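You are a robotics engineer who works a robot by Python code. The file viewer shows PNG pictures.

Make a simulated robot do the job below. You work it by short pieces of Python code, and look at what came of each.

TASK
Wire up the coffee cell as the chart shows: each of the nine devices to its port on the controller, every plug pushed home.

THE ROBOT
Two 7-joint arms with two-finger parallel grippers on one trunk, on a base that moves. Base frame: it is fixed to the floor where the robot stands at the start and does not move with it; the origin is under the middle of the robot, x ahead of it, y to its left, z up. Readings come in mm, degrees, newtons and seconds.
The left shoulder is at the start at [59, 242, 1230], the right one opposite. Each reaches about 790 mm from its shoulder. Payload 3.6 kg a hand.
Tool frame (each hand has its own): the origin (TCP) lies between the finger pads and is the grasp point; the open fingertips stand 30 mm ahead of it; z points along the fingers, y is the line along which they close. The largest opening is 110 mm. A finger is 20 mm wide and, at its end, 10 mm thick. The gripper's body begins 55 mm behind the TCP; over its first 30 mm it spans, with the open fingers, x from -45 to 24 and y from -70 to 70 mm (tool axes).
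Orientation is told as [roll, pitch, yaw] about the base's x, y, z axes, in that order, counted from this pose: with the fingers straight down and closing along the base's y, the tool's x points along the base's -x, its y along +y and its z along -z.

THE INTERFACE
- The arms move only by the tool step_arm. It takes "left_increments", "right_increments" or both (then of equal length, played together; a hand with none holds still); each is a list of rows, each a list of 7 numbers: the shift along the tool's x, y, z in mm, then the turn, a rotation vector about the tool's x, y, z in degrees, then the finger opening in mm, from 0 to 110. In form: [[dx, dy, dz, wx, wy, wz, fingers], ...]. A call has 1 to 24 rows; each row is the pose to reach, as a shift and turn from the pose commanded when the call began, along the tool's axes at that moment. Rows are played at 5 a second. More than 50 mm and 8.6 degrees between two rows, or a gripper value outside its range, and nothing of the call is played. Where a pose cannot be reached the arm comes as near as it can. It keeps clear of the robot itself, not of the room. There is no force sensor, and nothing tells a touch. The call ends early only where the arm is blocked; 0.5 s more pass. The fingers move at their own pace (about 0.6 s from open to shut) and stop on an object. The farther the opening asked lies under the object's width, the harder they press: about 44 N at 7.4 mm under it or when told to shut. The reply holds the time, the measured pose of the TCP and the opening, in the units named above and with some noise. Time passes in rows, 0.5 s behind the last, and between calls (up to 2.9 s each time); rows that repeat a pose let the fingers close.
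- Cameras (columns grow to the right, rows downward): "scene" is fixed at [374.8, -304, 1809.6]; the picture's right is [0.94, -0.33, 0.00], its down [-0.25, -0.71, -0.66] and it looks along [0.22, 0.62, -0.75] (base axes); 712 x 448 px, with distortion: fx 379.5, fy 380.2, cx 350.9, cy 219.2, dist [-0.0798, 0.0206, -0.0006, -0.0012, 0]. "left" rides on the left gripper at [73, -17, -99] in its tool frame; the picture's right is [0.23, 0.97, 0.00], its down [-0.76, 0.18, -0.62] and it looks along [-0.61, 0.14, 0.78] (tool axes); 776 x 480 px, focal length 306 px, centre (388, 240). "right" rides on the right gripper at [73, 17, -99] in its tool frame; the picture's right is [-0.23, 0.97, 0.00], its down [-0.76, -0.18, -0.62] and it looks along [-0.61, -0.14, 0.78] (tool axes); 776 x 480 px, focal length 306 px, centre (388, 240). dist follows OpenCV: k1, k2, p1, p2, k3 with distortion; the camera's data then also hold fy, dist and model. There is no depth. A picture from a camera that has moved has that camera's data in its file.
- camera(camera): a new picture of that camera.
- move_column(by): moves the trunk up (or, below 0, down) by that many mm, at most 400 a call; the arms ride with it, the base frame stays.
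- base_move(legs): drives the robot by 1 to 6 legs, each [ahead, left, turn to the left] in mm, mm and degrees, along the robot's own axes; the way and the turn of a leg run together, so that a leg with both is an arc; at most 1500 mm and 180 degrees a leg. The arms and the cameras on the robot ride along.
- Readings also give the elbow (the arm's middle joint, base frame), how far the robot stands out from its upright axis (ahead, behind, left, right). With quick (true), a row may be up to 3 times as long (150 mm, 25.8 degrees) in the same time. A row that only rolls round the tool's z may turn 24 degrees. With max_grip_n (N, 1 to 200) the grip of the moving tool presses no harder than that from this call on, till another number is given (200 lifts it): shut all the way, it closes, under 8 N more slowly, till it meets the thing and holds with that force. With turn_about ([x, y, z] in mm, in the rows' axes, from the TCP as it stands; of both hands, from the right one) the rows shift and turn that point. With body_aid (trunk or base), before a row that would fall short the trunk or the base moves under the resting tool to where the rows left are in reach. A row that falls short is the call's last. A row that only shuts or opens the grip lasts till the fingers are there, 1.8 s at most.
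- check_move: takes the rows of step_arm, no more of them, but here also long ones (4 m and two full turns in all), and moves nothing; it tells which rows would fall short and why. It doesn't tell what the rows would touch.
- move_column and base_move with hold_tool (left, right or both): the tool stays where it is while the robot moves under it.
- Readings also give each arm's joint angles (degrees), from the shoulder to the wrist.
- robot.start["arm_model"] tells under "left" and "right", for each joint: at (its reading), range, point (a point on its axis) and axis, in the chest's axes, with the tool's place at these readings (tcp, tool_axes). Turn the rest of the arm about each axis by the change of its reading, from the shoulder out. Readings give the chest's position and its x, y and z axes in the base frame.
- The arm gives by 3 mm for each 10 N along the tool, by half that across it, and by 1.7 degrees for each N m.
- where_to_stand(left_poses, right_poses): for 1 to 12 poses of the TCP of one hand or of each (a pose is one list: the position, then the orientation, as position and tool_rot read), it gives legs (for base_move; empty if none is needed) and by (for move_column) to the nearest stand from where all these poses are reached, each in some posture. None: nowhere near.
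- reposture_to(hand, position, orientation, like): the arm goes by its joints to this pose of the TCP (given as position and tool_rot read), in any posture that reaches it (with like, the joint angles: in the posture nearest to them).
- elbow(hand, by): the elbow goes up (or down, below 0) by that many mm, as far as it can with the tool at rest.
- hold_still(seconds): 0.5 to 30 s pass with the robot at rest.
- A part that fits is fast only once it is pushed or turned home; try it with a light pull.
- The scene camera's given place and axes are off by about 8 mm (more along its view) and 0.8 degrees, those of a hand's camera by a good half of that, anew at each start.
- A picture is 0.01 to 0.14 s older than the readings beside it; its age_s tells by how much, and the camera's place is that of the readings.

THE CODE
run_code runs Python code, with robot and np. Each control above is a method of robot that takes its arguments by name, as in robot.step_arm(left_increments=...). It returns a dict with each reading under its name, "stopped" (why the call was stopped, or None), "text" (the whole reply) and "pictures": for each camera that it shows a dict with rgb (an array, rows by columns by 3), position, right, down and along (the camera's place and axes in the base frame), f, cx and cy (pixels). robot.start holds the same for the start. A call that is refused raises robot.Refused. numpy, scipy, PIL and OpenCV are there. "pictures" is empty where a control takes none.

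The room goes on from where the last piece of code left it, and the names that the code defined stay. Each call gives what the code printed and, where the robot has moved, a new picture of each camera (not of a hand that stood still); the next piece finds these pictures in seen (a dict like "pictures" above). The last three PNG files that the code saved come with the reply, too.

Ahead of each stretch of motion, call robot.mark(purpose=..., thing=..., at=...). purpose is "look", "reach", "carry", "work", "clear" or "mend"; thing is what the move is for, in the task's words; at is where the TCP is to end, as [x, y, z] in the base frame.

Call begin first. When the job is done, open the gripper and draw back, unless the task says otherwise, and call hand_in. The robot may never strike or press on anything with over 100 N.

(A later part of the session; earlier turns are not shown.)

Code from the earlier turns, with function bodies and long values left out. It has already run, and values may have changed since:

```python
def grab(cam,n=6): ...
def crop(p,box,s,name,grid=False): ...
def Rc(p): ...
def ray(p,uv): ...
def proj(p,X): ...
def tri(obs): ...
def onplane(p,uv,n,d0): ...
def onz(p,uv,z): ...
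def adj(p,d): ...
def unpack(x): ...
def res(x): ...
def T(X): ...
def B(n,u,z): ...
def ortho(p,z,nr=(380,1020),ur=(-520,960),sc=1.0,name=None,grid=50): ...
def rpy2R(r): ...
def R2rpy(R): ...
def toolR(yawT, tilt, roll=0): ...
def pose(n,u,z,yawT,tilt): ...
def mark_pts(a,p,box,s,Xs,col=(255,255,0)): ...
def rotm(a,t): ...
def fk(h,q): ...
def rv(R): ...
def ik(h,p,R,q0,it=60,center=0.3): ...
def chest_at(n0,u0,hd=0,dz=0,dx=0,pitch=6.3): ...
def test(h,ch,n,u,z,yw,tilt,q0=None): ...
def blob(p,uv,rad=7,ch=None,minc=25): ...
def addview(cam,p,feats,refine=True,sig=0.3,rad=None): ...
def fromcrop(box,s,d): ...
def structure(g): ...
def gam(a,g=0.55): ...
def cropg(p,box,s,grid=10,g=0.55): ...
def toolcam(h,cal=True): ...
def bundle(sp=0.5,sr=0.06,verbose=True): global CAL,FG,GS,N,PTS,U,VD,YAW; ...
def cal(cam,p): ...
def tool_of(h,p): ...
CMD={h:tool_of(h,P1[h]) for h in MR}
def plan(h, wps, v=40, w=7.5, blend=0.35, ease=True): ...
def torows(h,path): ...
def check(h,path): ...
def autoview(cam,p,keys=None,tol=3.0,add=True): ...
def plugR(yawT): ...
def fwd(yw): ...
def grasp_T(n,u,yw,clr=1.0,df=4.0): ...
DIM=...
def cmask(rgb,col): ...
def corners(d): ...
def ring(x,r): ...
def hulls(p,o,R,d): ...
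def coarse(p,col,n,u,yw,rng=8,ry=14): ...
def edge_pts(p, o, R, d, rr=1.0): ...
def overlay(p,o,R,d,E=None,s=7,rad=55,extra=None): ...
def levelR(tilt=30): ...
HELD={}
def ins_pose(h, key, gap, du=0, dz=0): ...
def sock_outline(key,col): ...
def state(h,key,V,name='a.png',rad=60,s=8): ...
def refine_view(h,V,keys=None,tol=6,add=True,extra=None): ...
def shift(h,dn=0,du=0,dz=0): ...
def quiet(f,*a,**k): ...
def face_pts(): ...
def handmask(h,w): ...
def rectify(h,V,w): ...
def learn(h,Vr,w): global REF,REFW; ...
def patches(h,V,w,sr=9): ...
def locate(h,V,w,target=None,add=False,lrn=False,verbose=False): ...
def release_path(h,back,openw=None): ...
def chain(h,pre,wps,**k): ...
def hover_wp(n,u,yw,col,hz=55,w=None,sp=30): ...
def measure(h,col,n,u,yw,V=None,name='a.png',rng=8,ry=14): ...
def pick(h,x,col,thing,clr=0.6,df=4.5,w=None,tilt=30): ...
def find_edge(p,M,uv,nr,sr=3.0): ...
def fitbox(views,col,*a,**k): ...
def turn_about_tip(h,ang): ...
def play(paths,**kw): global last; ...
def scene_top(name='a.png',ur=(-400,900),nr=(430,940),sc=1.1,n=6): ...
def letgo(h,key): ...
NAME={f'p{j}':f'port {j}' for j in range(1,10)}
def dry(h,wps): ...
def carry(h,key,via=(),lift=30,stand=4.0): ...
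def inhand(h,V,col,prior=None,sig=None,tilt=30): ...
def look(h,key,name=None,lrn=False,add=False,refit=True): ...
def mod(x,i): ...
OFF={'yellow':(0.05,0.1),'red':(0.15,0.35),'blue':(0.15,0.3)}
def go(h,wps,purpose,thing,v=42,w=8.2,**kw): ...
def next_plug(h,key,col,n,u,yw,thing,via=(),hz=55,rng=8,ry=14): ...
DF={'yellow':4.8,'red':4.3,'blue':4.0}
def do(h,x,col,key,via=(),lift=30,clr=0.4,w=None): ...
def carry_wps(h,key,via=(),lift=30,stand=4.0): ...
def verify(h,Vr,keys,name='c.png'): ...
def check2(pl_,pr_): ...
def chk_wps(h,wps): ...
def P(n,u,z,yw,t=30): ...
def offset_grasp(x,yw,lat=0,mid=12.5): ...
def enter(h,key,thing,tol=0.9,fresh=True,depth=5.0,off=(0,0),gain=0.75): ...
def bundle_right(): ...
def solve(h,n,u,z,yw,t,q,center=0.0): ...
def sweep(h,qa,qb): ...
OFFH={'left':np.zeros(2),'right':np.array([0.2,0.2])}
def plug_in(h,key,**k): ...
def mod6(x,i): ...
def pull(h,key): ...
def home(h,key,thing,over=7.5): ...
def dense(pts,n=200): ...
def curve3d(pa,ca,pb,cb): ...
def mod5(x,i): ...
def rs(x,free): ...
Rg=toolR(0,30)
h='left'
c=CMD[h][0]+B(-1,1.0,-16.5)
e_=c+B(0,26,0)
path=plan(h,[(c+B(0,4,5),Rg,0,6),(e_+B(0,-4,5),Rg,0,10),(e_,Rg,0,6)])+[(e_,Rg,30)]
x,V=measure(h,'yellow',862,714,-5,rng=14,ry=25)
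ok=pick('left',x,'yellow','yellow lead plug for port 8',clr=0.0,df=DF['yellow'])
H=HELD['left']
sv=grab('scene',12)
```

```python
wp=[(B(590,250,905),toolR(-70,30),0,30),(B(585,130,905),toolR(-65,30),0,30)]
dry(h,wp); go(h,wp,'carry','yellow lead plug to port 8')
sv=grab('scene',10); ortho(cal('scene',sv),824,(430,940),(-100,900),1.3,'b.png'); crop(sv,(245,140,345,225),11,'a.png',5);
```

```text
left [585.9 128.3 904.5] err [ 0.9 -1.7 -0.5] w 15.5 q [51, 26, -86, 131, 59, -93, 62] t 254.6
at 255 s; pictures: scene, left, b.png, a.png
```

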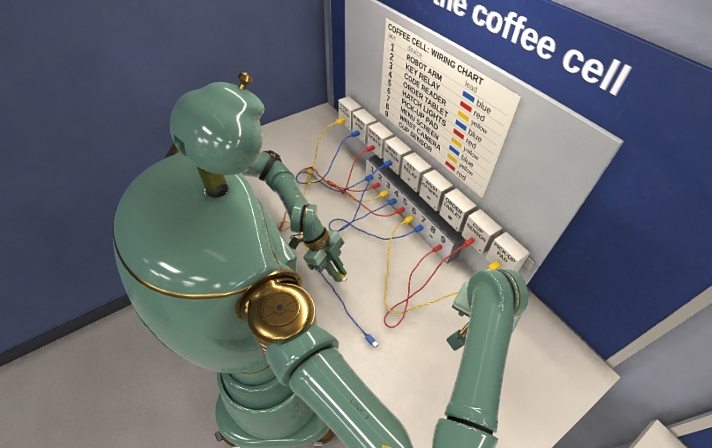

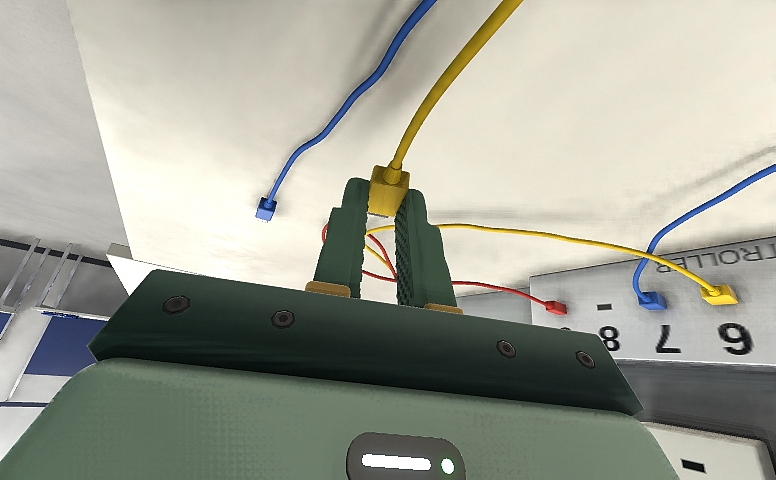

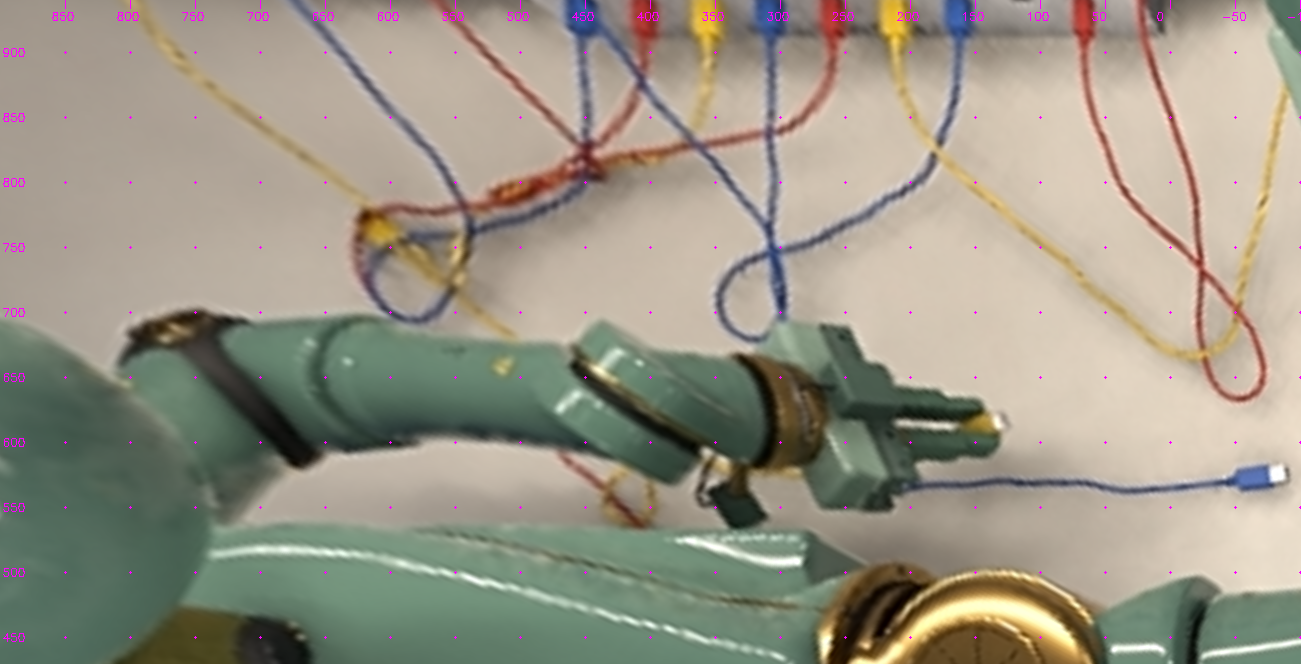

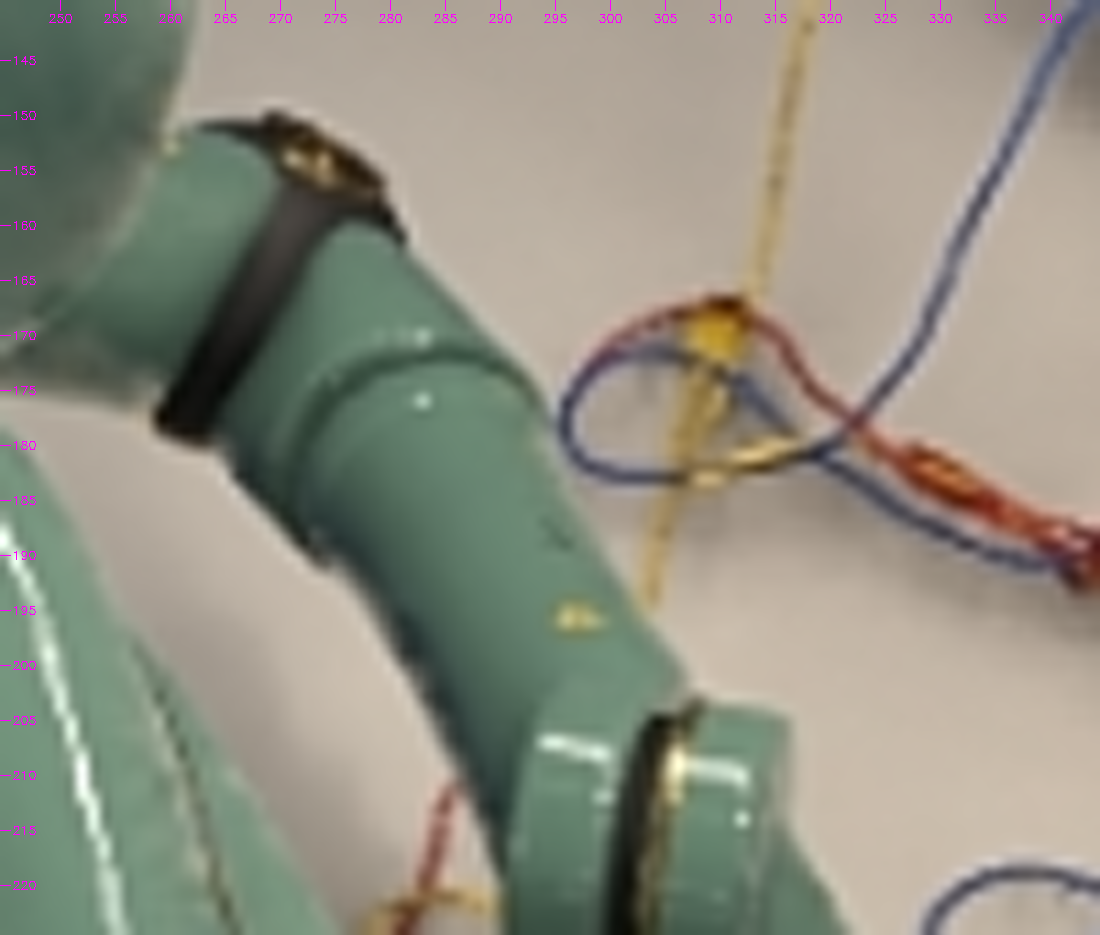

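```python
import inspect
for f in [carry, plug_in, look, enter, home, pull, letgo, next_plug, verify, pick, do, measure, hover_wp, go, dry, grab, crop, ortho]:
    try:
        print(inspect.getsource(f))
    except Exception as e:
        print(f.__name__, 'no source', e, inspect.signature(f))
sv=grab('scene',3)
lv=grab('left',2)
print(type(sv), sv.keys() if hasattr(sv,'keys') else '')
from PIL import Image
Image.fromarray(np.clip(sv['rgb'],0,255).astype(np.uint8)).resize((1424,896),Image.LANCZOS).save('s.png')
Image.fromarray(np.clip(lv['rgb'],0,255).astype(np.uint8)).resize((1552,960),Image.LANCZOS).save('l.png')
```

```text
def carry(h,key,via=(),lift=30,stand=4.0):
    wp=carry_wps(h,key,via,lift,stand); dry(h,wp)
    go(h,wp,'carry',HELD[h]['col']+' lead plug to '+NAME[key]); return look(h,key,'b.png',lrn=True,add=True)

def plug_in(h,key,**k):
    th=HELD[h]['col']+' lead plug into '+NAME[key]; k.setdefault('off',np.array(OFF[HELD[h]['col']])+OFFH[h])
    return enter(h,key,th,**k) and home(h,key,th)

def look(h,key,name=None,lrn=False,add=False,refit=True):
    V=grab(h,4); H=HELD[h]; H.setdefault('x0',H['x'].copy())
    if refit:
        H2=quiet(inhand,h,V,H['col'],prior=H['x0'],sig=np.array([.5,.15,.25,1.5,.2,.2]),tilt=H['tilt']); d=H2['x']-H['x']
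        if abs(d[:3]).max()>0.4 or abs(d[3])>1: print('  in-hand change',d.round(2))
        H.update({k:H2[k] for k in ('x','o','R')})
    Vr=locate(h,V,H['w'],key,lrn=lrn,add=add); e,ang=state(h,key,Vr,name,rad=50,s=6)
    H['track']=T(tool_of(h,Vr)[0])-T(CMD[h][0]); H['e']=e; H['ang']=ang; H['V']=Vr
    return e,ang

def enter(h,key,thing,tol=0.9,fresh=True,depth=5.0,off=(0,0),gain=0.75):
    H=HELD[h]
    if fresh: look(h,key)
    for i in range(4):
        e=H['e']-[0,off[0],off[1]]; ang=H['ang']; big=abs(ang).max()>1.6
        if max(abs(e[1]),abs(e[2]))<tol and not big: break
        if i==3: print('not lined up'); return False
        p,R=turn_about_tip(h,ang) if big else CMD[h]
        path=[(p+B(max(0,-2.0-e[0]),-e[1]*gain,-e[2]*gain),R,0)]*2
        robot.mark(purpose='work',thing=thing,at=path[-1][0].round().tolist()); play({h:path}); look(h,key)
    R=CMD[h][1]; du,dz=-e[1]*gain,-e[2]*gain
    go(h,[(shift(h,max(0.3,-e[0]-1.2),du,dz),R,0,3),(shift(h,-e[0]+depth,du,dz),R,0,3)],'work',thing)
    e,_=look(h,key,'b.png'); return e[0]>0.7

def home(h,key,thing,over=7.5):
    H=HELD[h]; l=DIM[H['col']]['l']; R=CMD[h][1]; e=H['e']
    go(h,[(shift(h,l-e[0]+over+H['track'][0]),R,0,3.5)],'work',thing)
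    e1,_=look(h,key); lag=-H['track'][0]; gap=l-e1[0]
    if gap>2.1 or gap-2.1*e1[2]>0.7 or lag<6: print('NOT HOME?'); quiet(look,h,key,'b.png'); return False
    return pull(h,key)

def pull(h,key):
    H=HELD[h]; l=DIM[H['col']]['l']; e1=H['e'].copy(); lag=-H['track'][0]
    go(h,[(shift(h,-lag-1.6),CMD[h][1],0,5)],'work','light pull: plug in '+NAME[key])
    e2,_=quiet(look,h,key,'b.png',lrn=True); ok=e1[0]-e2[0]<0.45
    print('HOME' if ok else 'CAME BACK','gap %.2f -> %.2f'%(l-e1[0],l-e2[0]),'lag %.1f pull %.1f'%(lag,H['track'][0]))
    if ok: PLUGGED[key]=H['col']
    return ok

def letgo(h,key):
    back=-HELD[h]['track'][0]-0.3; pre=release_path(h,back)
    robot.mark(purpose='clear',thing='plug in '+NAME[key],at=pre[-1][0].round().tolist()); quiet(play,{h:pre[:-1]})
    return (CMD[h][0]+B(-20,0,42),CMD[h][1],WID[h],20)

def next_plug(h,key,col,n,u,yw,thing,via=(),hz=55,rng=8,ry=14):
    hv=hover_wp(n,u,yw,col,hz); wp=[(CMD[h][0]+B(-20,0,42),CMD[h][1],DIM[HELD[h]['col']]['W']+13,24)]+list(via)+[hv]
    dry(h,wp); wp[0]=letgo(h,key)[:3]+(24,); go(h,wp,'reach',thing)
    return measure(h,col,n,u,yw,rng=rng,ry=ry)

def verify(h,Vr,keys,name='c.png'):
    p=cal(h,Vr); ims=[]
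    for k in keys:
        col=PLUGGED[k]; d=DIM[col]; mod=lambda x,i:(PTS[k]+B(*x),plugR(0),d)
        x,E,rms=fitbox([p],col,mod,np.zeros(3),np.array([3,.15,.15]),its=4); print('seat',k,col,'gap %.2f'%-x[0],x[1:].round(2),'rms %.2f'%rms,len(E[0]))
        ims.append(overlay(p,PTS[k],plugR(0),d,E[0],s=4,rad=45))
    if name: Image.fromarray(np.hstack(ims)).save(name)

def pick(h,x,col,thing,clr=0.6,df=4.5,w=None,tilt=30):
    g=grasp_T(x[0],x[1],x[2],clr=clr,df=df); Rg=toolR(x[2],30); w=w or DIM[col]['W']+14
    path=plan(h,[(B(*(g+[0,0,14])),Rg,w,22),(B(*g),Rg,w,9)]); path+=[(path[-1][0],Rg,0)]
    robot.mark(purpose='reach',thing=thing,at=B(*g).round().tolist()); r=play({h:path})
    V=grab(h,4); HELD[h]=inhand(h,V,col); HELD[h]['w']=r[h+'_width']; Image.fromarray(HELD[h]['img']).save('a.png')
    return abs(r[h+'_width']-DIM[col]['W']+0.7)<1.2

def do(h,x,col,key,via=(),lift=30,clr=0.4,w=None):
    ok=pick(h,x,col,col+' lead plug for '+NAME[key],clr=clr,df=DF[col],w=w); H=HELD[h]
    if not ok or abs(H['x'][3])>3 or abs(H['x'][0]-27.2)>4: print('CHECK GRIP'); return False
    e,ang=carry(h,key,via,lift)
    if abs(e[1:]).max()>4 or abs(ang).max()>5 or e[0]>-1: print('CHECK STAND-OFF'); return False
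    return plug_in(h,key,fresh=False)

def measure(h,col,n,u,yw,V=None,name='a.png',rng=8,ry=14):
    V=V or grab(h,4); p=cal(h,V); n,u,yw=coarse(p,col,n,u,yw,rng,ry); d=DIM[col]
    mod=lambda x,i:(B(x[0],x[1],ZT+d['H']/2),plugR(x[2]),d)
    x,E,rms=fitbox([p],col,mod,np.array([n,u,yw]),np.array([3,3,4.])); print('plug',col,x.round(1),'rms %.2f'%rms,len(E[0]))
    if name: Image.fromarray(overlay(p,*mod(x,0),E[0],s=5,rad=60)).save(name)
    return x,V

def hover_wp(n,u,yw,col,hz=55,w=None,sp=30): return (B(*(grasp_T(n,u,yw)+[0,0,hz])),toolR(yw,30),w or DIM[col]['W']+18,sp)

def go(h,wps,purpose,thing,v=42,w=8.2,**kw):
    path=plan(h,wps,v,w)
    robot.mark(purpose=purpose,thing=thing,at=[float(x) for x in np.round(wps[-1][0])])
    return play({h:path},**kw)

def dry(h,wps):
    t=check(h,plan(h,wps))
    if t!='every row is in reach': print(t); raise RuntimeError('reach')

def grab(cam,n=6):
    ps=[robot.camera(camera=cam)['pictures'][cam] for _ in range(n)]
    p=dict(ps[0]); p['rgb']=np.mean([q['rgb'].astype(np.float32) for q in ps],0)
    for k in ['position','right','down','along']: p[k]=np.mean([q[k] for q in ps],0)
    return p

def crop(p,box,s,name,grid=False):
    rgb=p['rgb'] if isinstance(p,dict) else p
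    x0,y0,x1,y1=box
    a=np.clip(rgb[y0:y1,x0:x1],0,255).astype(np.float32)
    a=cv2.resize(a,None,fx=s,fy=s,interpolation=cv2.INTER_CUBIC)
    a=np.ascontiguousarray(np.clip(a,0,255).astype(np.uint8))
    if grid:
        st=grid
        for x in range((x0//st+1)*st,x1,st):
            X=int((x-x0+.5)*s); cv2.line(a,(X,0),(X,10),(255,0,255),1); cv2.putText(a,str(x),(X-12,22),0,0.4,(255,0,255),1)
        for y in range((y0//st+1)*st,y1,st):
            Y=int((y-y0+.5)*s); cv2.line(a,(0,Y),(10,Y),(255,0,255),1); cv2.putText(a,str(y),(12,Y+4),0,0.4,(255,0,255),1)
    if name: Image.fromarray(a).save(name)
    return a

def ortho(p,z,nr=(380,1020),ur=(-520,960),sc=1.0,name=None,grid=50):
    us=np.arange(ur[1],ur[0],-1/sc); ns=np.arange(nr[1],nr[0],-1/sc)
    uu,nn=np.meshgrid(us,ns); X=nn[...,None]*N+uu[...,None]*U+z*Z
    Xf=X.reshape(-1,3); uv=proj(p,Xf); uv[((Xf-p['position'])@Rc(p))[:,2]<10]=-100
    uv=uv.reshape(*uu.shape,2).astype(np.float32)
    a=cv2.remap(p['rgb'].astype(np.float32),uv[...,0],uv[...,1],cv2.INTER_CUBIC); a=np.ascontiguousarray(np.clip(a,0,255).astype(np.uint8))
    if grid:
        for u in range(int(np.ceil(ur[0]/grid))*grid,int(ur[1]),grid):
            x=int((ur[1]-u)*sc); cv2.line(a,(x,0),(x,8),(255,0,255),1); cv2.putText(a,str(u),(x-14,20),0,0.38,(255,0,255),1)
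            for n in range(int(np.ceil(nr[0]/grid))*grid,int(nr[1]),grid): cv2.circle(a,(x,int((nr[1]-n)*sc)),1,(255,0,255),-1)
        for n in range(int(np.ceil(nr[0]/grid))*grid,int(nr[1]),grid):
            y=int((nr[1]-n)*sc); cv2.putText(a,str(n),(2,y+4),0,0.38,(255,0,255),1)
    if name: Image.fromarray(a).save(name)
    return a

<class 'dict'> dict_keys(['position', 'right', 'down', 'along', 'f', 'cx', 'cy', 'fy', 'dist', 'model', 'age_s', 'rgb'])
at 255 s; pictures: s.png, l.png
```

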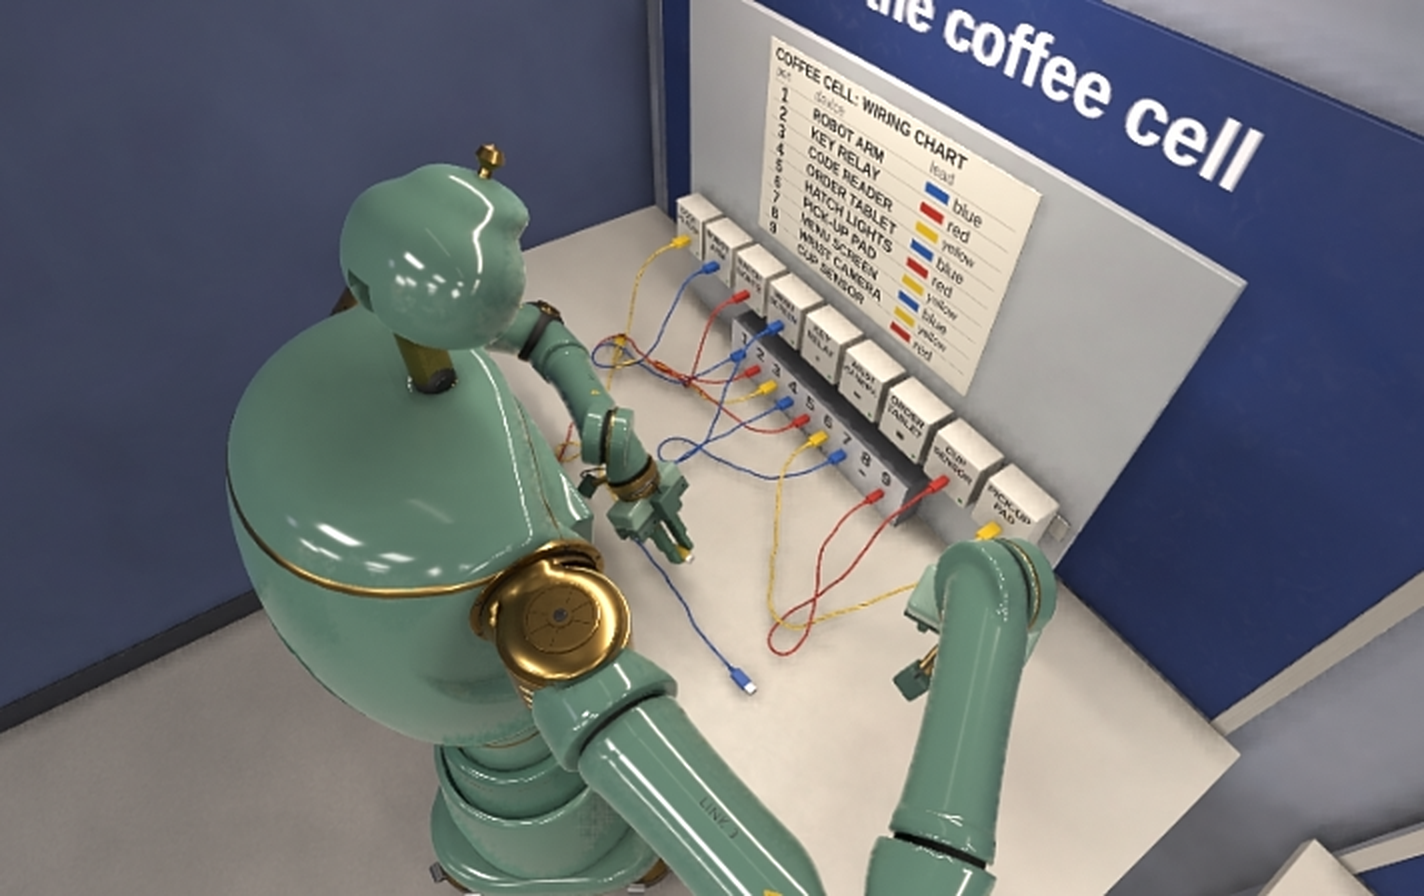

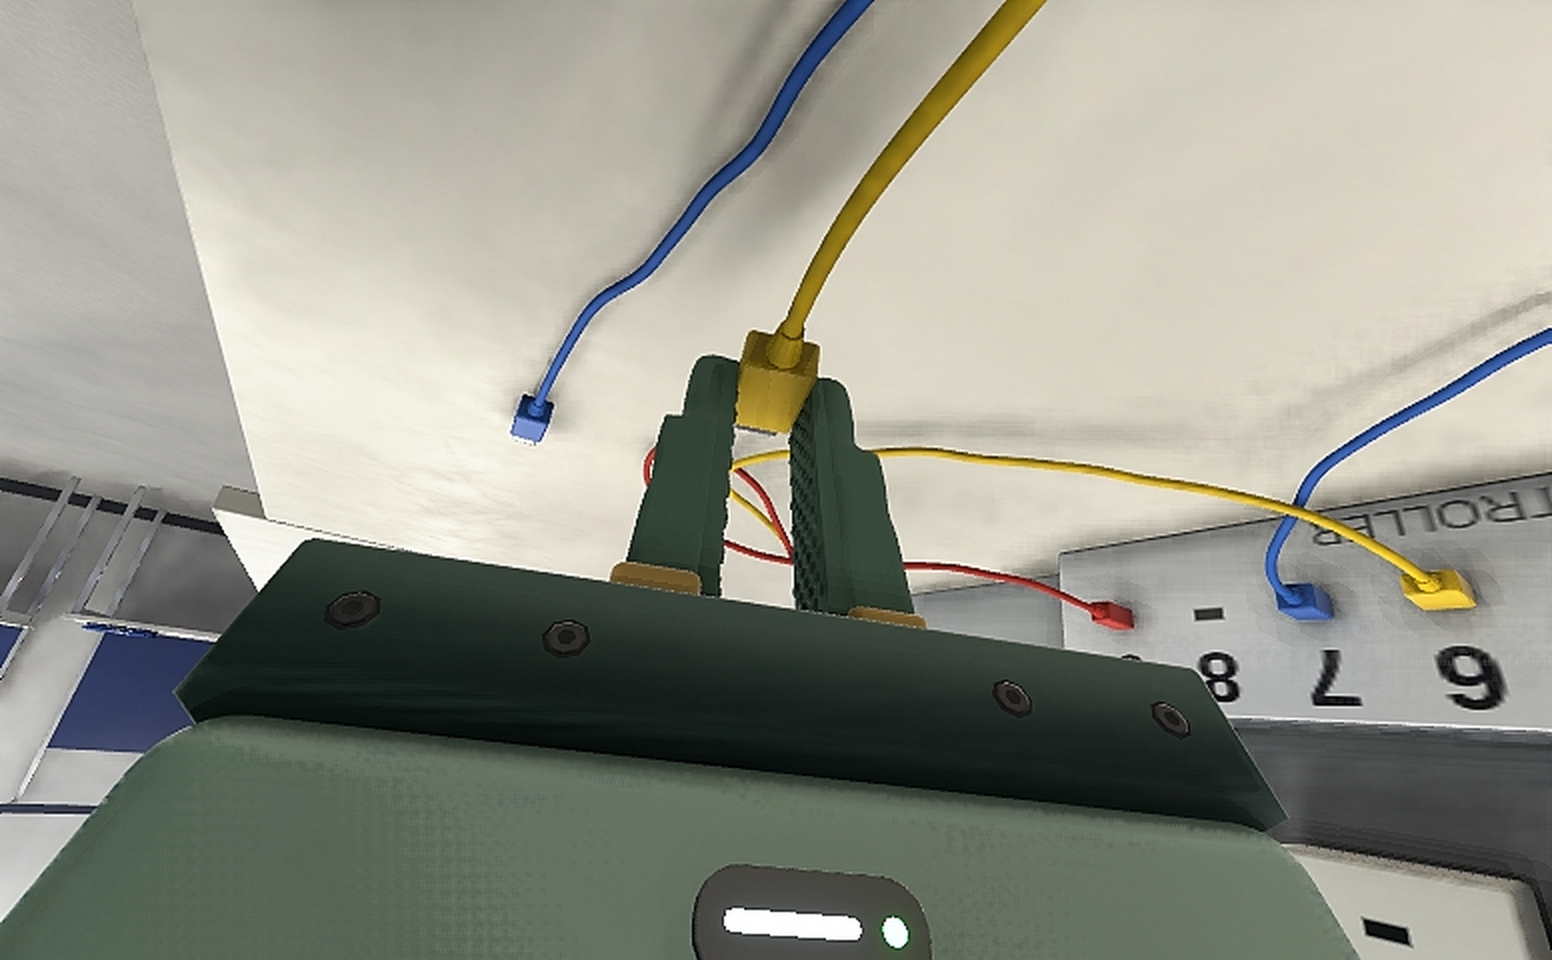

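```python
sv=grab('scene',10)
crop(sv,(265,130,425,270),9,'a.png',grid=10)
ortho(cal('scene',sv),824,(430,940),(-150,760),1.6,'b.png');
print(DIM, DF, OFF, OFFH)
```

```text
{'yellow': {'L': np.float64(29.21571109940993), 'W': np.float64(16.09801790364033), 'H': np.float64(8.95235418579779), 'l': 8.2, 'w': 11.8, 'h': 4.0}, 'blue': {'L': 25.2, 'W': 14.2, 'H': 11.8, 'l': 11.3, 'w': 11.7, 'h': 7.6}, 'red': {'L': 27.0, 'W': 11.0, 'H': 11.0, 'l': 8.8, 'w': 5, 'h': 5}} {'yellow': 4.8, 'red': 4.3, 'blue': 4.0} {'yellow': (0.0, 0.2), 'red': (0.1, 0.55), 'blue': (0.15, 0.5)} {'left': array([0., 0.]), 'right': array([0.2, 0.2])}
at 255 s; pictures: a.png, b.png
```

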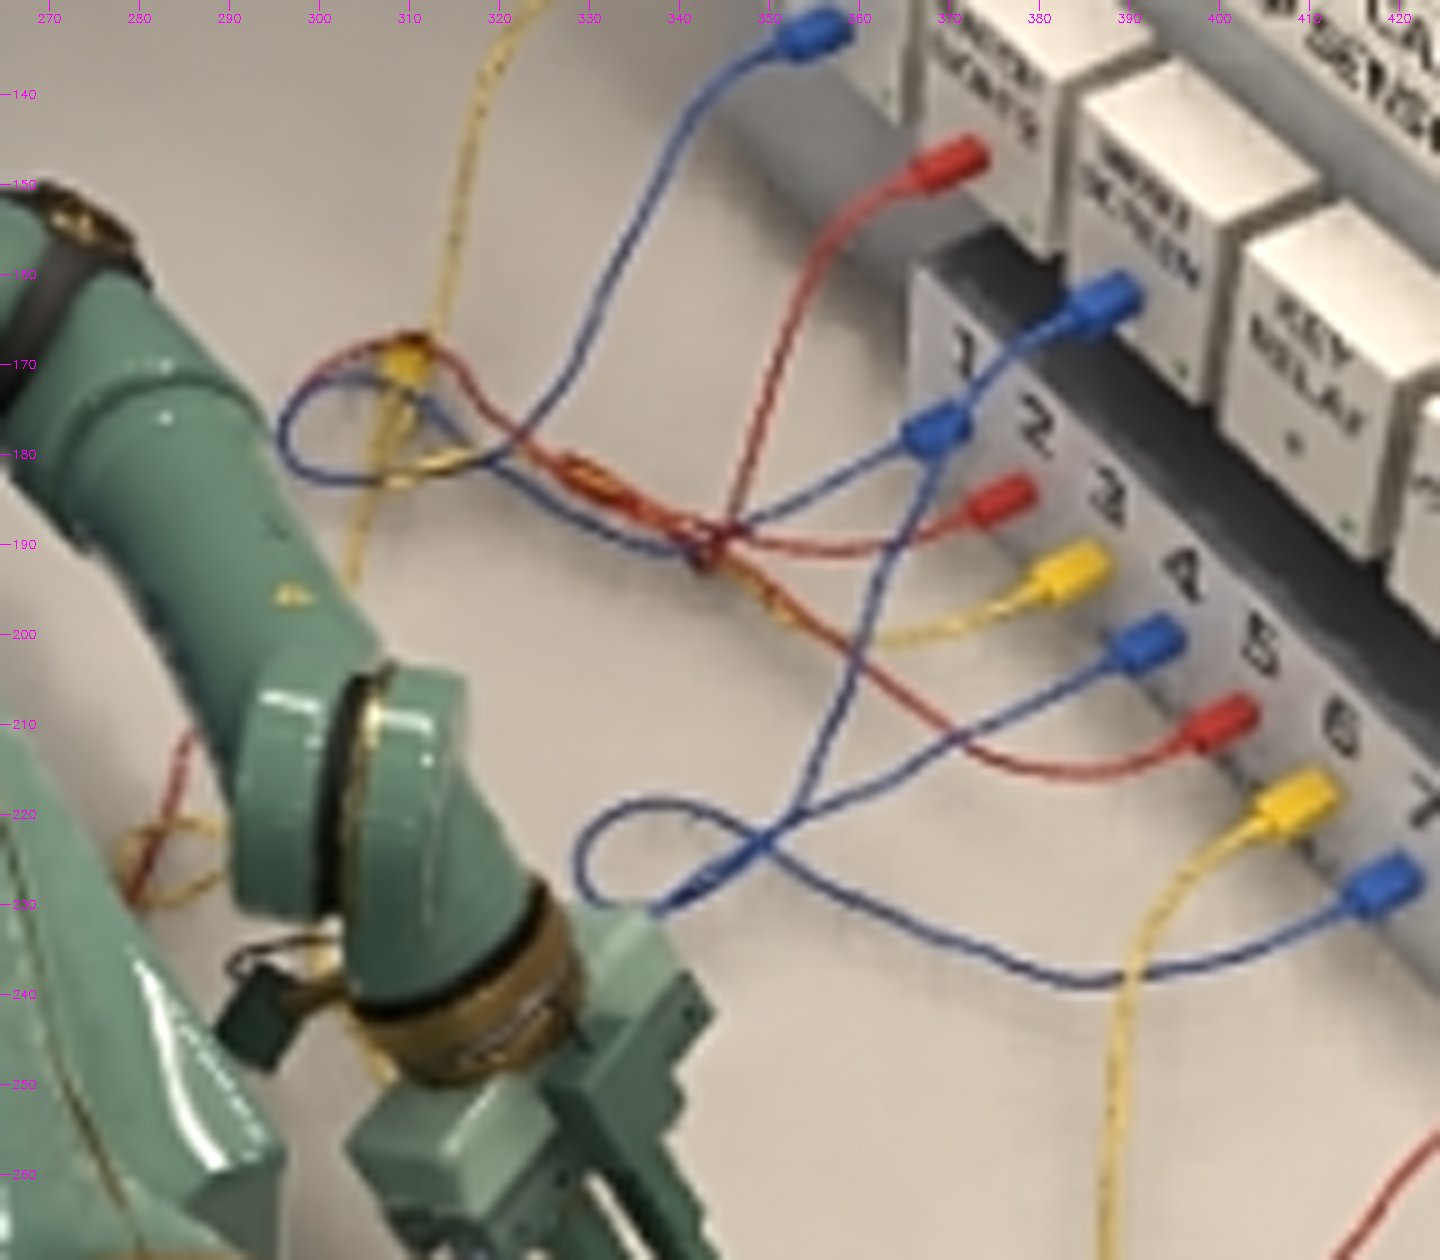

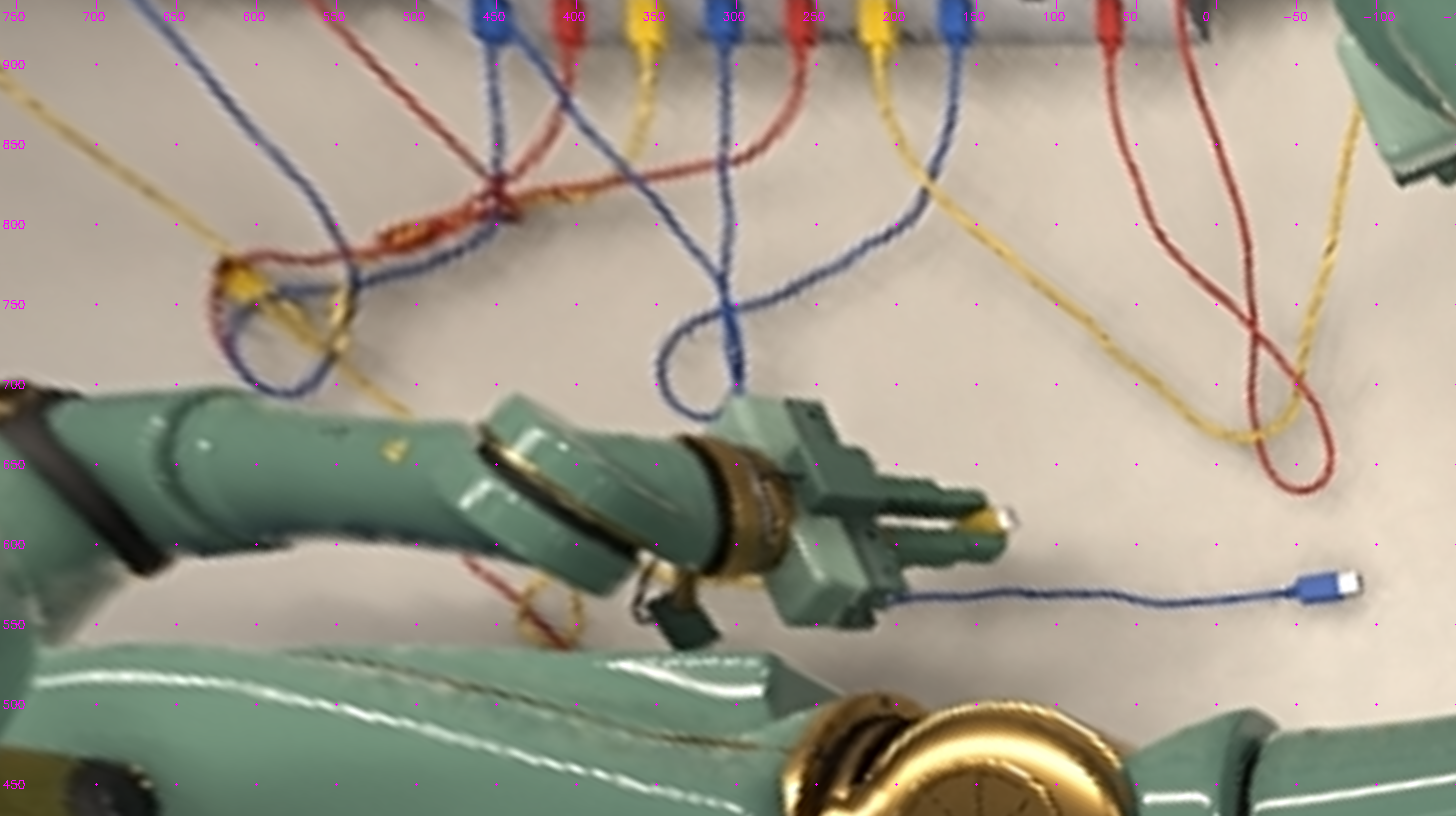

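```python
wp=[(B(625,85,908),toolR(-45,30),0,36),(B(715,75,915),toolR(-12,30),0,36)]
dry('left',wp)
go('left',wp,'carry','yellow lead plug to port 8')
sv=grab('scene',8)
crop(sv,(265,130,425,290),8,'a.png',grid=10)
ortho(cal('scene',sv),824,(430,940),(-150,760),1.6,'b.png');
```

```text
left [713.4  75.9 914. ] err [-1.6  0.9 -1. ] w 15.5 q [50, 2, -74, 102, 57, -121, 108] t 256.7
at 257 s; pictures: scene, left, a.png, b.png
```

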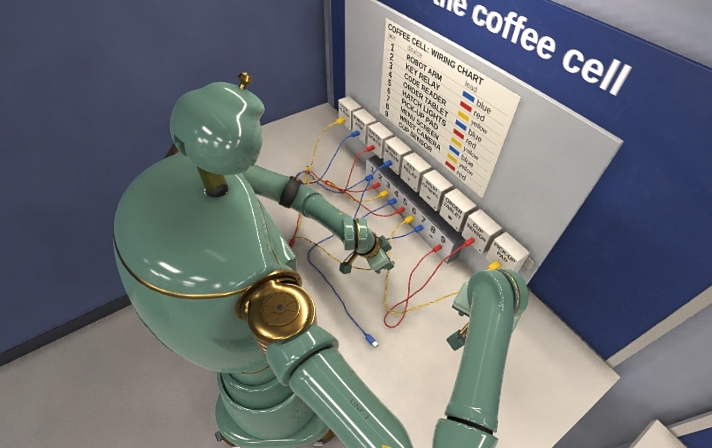

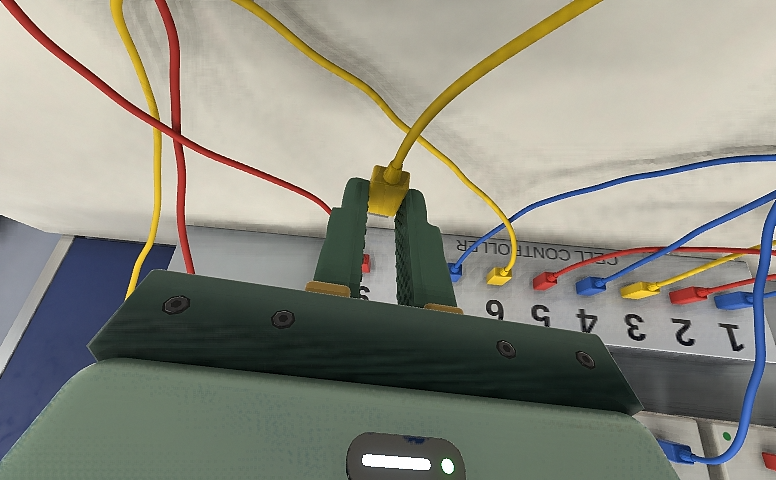

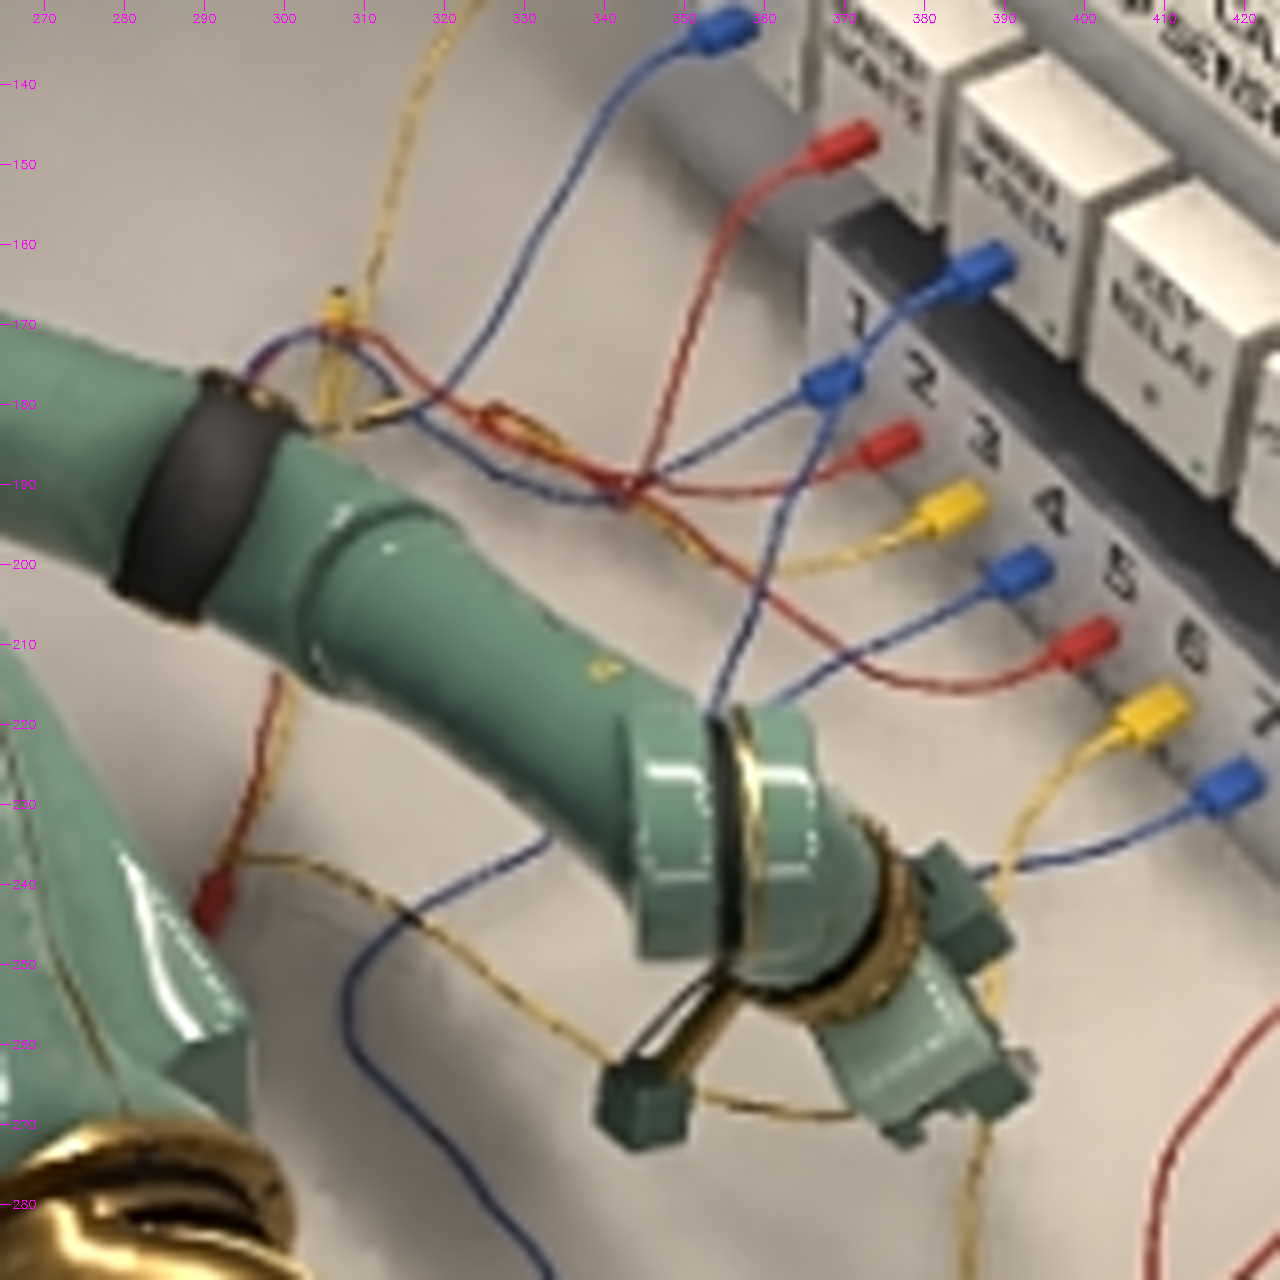

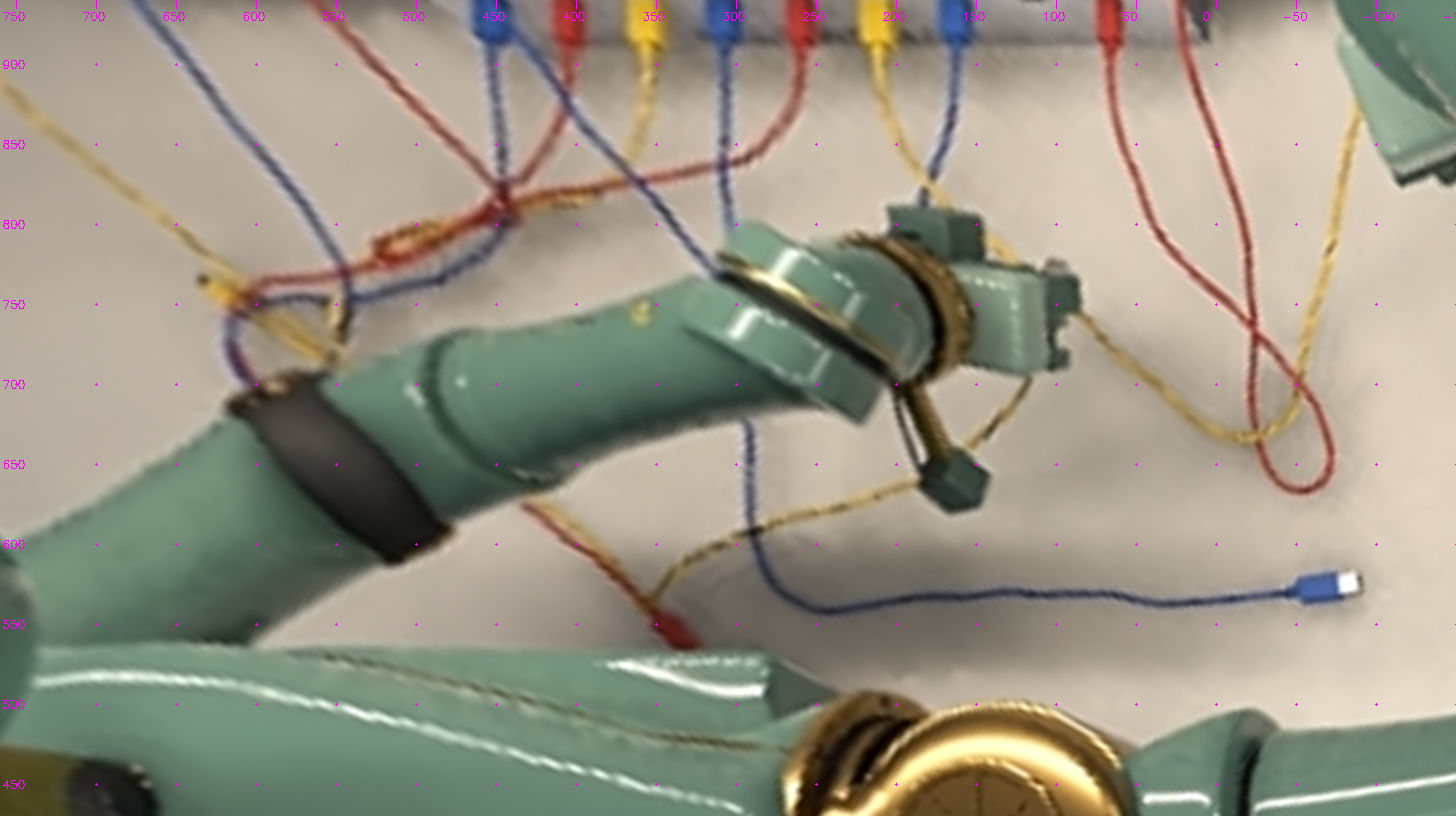

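```python
wp=carry_wps('left','p8')[1:]
dry('left',wp)
go('left',wp,'carry','yellow lead plug to '+NAME['p8'])
e,ang=look('left','p8','c.png',lrn=True,add=True)
verify('left',HELD['left']['V'],['p6','p7','p9'],'a.png')
sv=grab('scene',8)
ortho(cal('scene',sv),824,(430,940),(-150,760),1.6,'b.png');
```

```text
left [877.3  94.1 895.9] err [1.1 1.4 0. ] w 15.5 q [62, -5, -69, 62, 50, -94, 90] t 259.1
  loc [] + 16 patches; bad [] delta [-0.1 -0.2  0.2] rms 0.12
p8 tip-socket (n,u,z) [-3.72  1.12  0.15] body gap 11.92 pitch,yaw,roll [-0.25 -0.11 -0.11] track [0.47 0.69 0.51]
seat p6 yellow gap 0.66 [0.12 0.2 ] rms 0.21 53
seat p7 blue gap 0.12 [0.09 0.11] rms 0.26 48
seat p9 red gap 0.29 [ 0.1  -0.03] rms 0.52 43
at 259 s; pictures: scene, left, c.png, a.png, b.png
```

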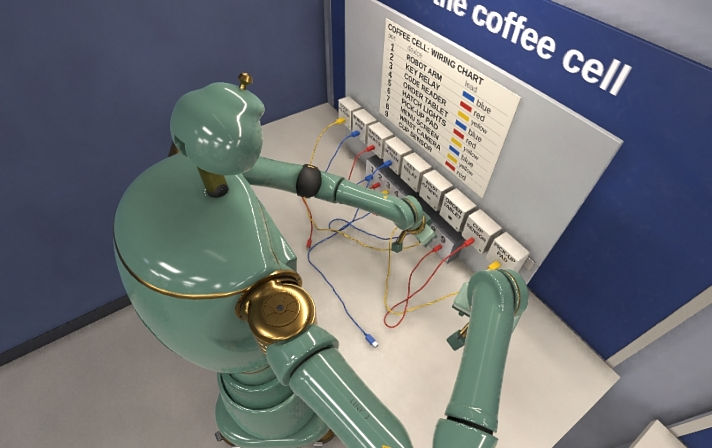

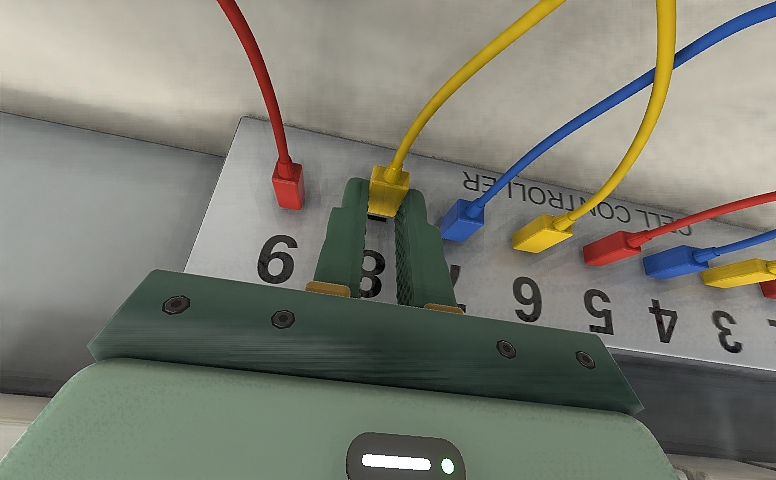

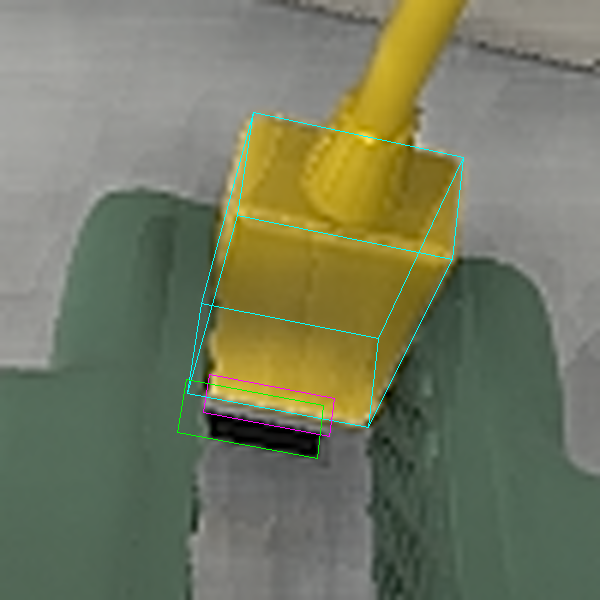

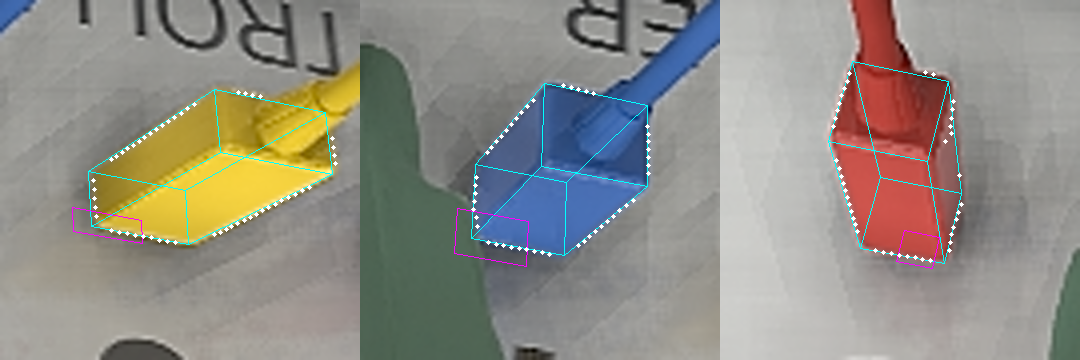

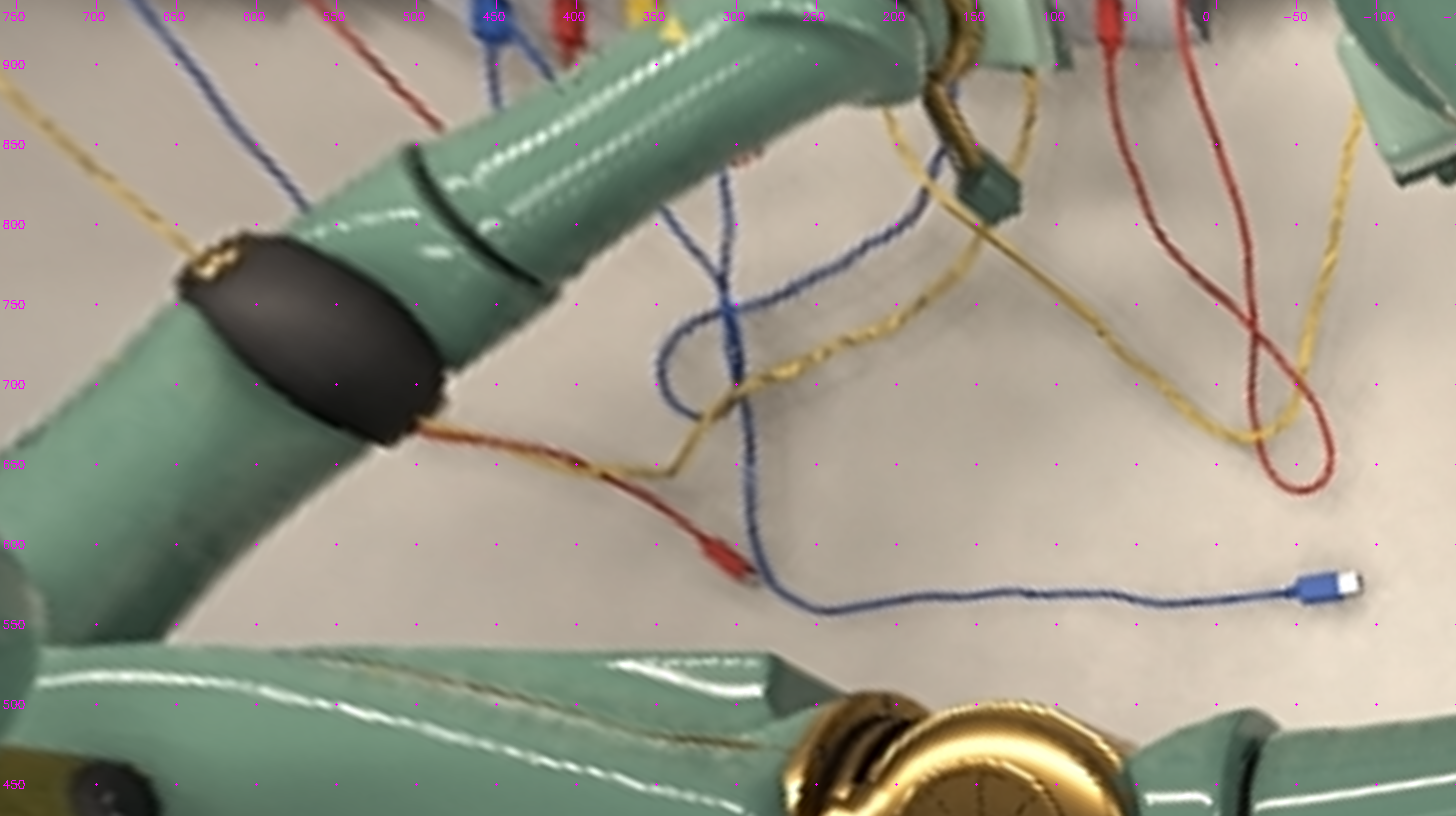

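```python
ok=plug_in('left','p8',fresh=False); print(ok)
verify('left',HELD['left']['V'],['p3','p4','p5','p6','p7','p9'],'a.png')
```

```text
left [879.2  90.3 895.7] err [ 1.3 -1.5 -0.2] w 15.5
  loc [] + 15 patches; bad [] delta [-0.9 -0.9 -0.2] rms 0.12
p8 tip-socket (n,u,z) [-1.89 -0.75 -0.23] body gap 10.09 pitch,yaw,roll [-0.19 -0.12 -0.09] track [ 0.6  -0.34  0.12]
left [882.5  91.  896.1] err [-2.3 -1.4 -0.1] w 15.5
  loc [] + 14 patches; bad [] delta [ 0.4  0.6 -0.3] rms 0.08
p8 tip-socket (n,u,z) [1.99 0.15 0.5 ] body gap 6.21 pitch,yaw,roll [-0.22 -0.07 -0.12] track [-2.41 -0.01  0.55]
left [888.5  92.2 895.9] err [-7.6 -0.1 -0.3] w 15.5
  loc [] + 14 patches; bad [] delta [-0.1 -0.2  0.1] rms 0.12
p8 tip-socket (n,u,z) [7.06 0.17 0.37] body gap 1.14 pitch,yaw,roll [ 0.56 -0.04 -0.11] track [-8.27 -0.02  0.84]
left [888.   92.3 895.5] err [ 1.8 -0.1 -0.7] w 15.5
HOME gap 1.14 -> 1.04 lag 8.3 pull 1.2
True
seat p3 yellow gap 0.35 [-0.01  0.03] rms 0.33 50
seat p4 blue gap 0.24 [0.01 0.12] rms 0.33 62
seat p5 red gap 0.59 [0.04 0.13] rms 0.12 57
seat p6 yellow gap 0.49 [0.12 0.16] rms 0.24 58
seat p7 blue gap 0.04 [0.07 0.07] rms 0.17 51
seat p9 red gap 0.27 [ 0.13 -0.02] rms 0.52 44
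at 264 s; pictures: scene, left, b.png
```

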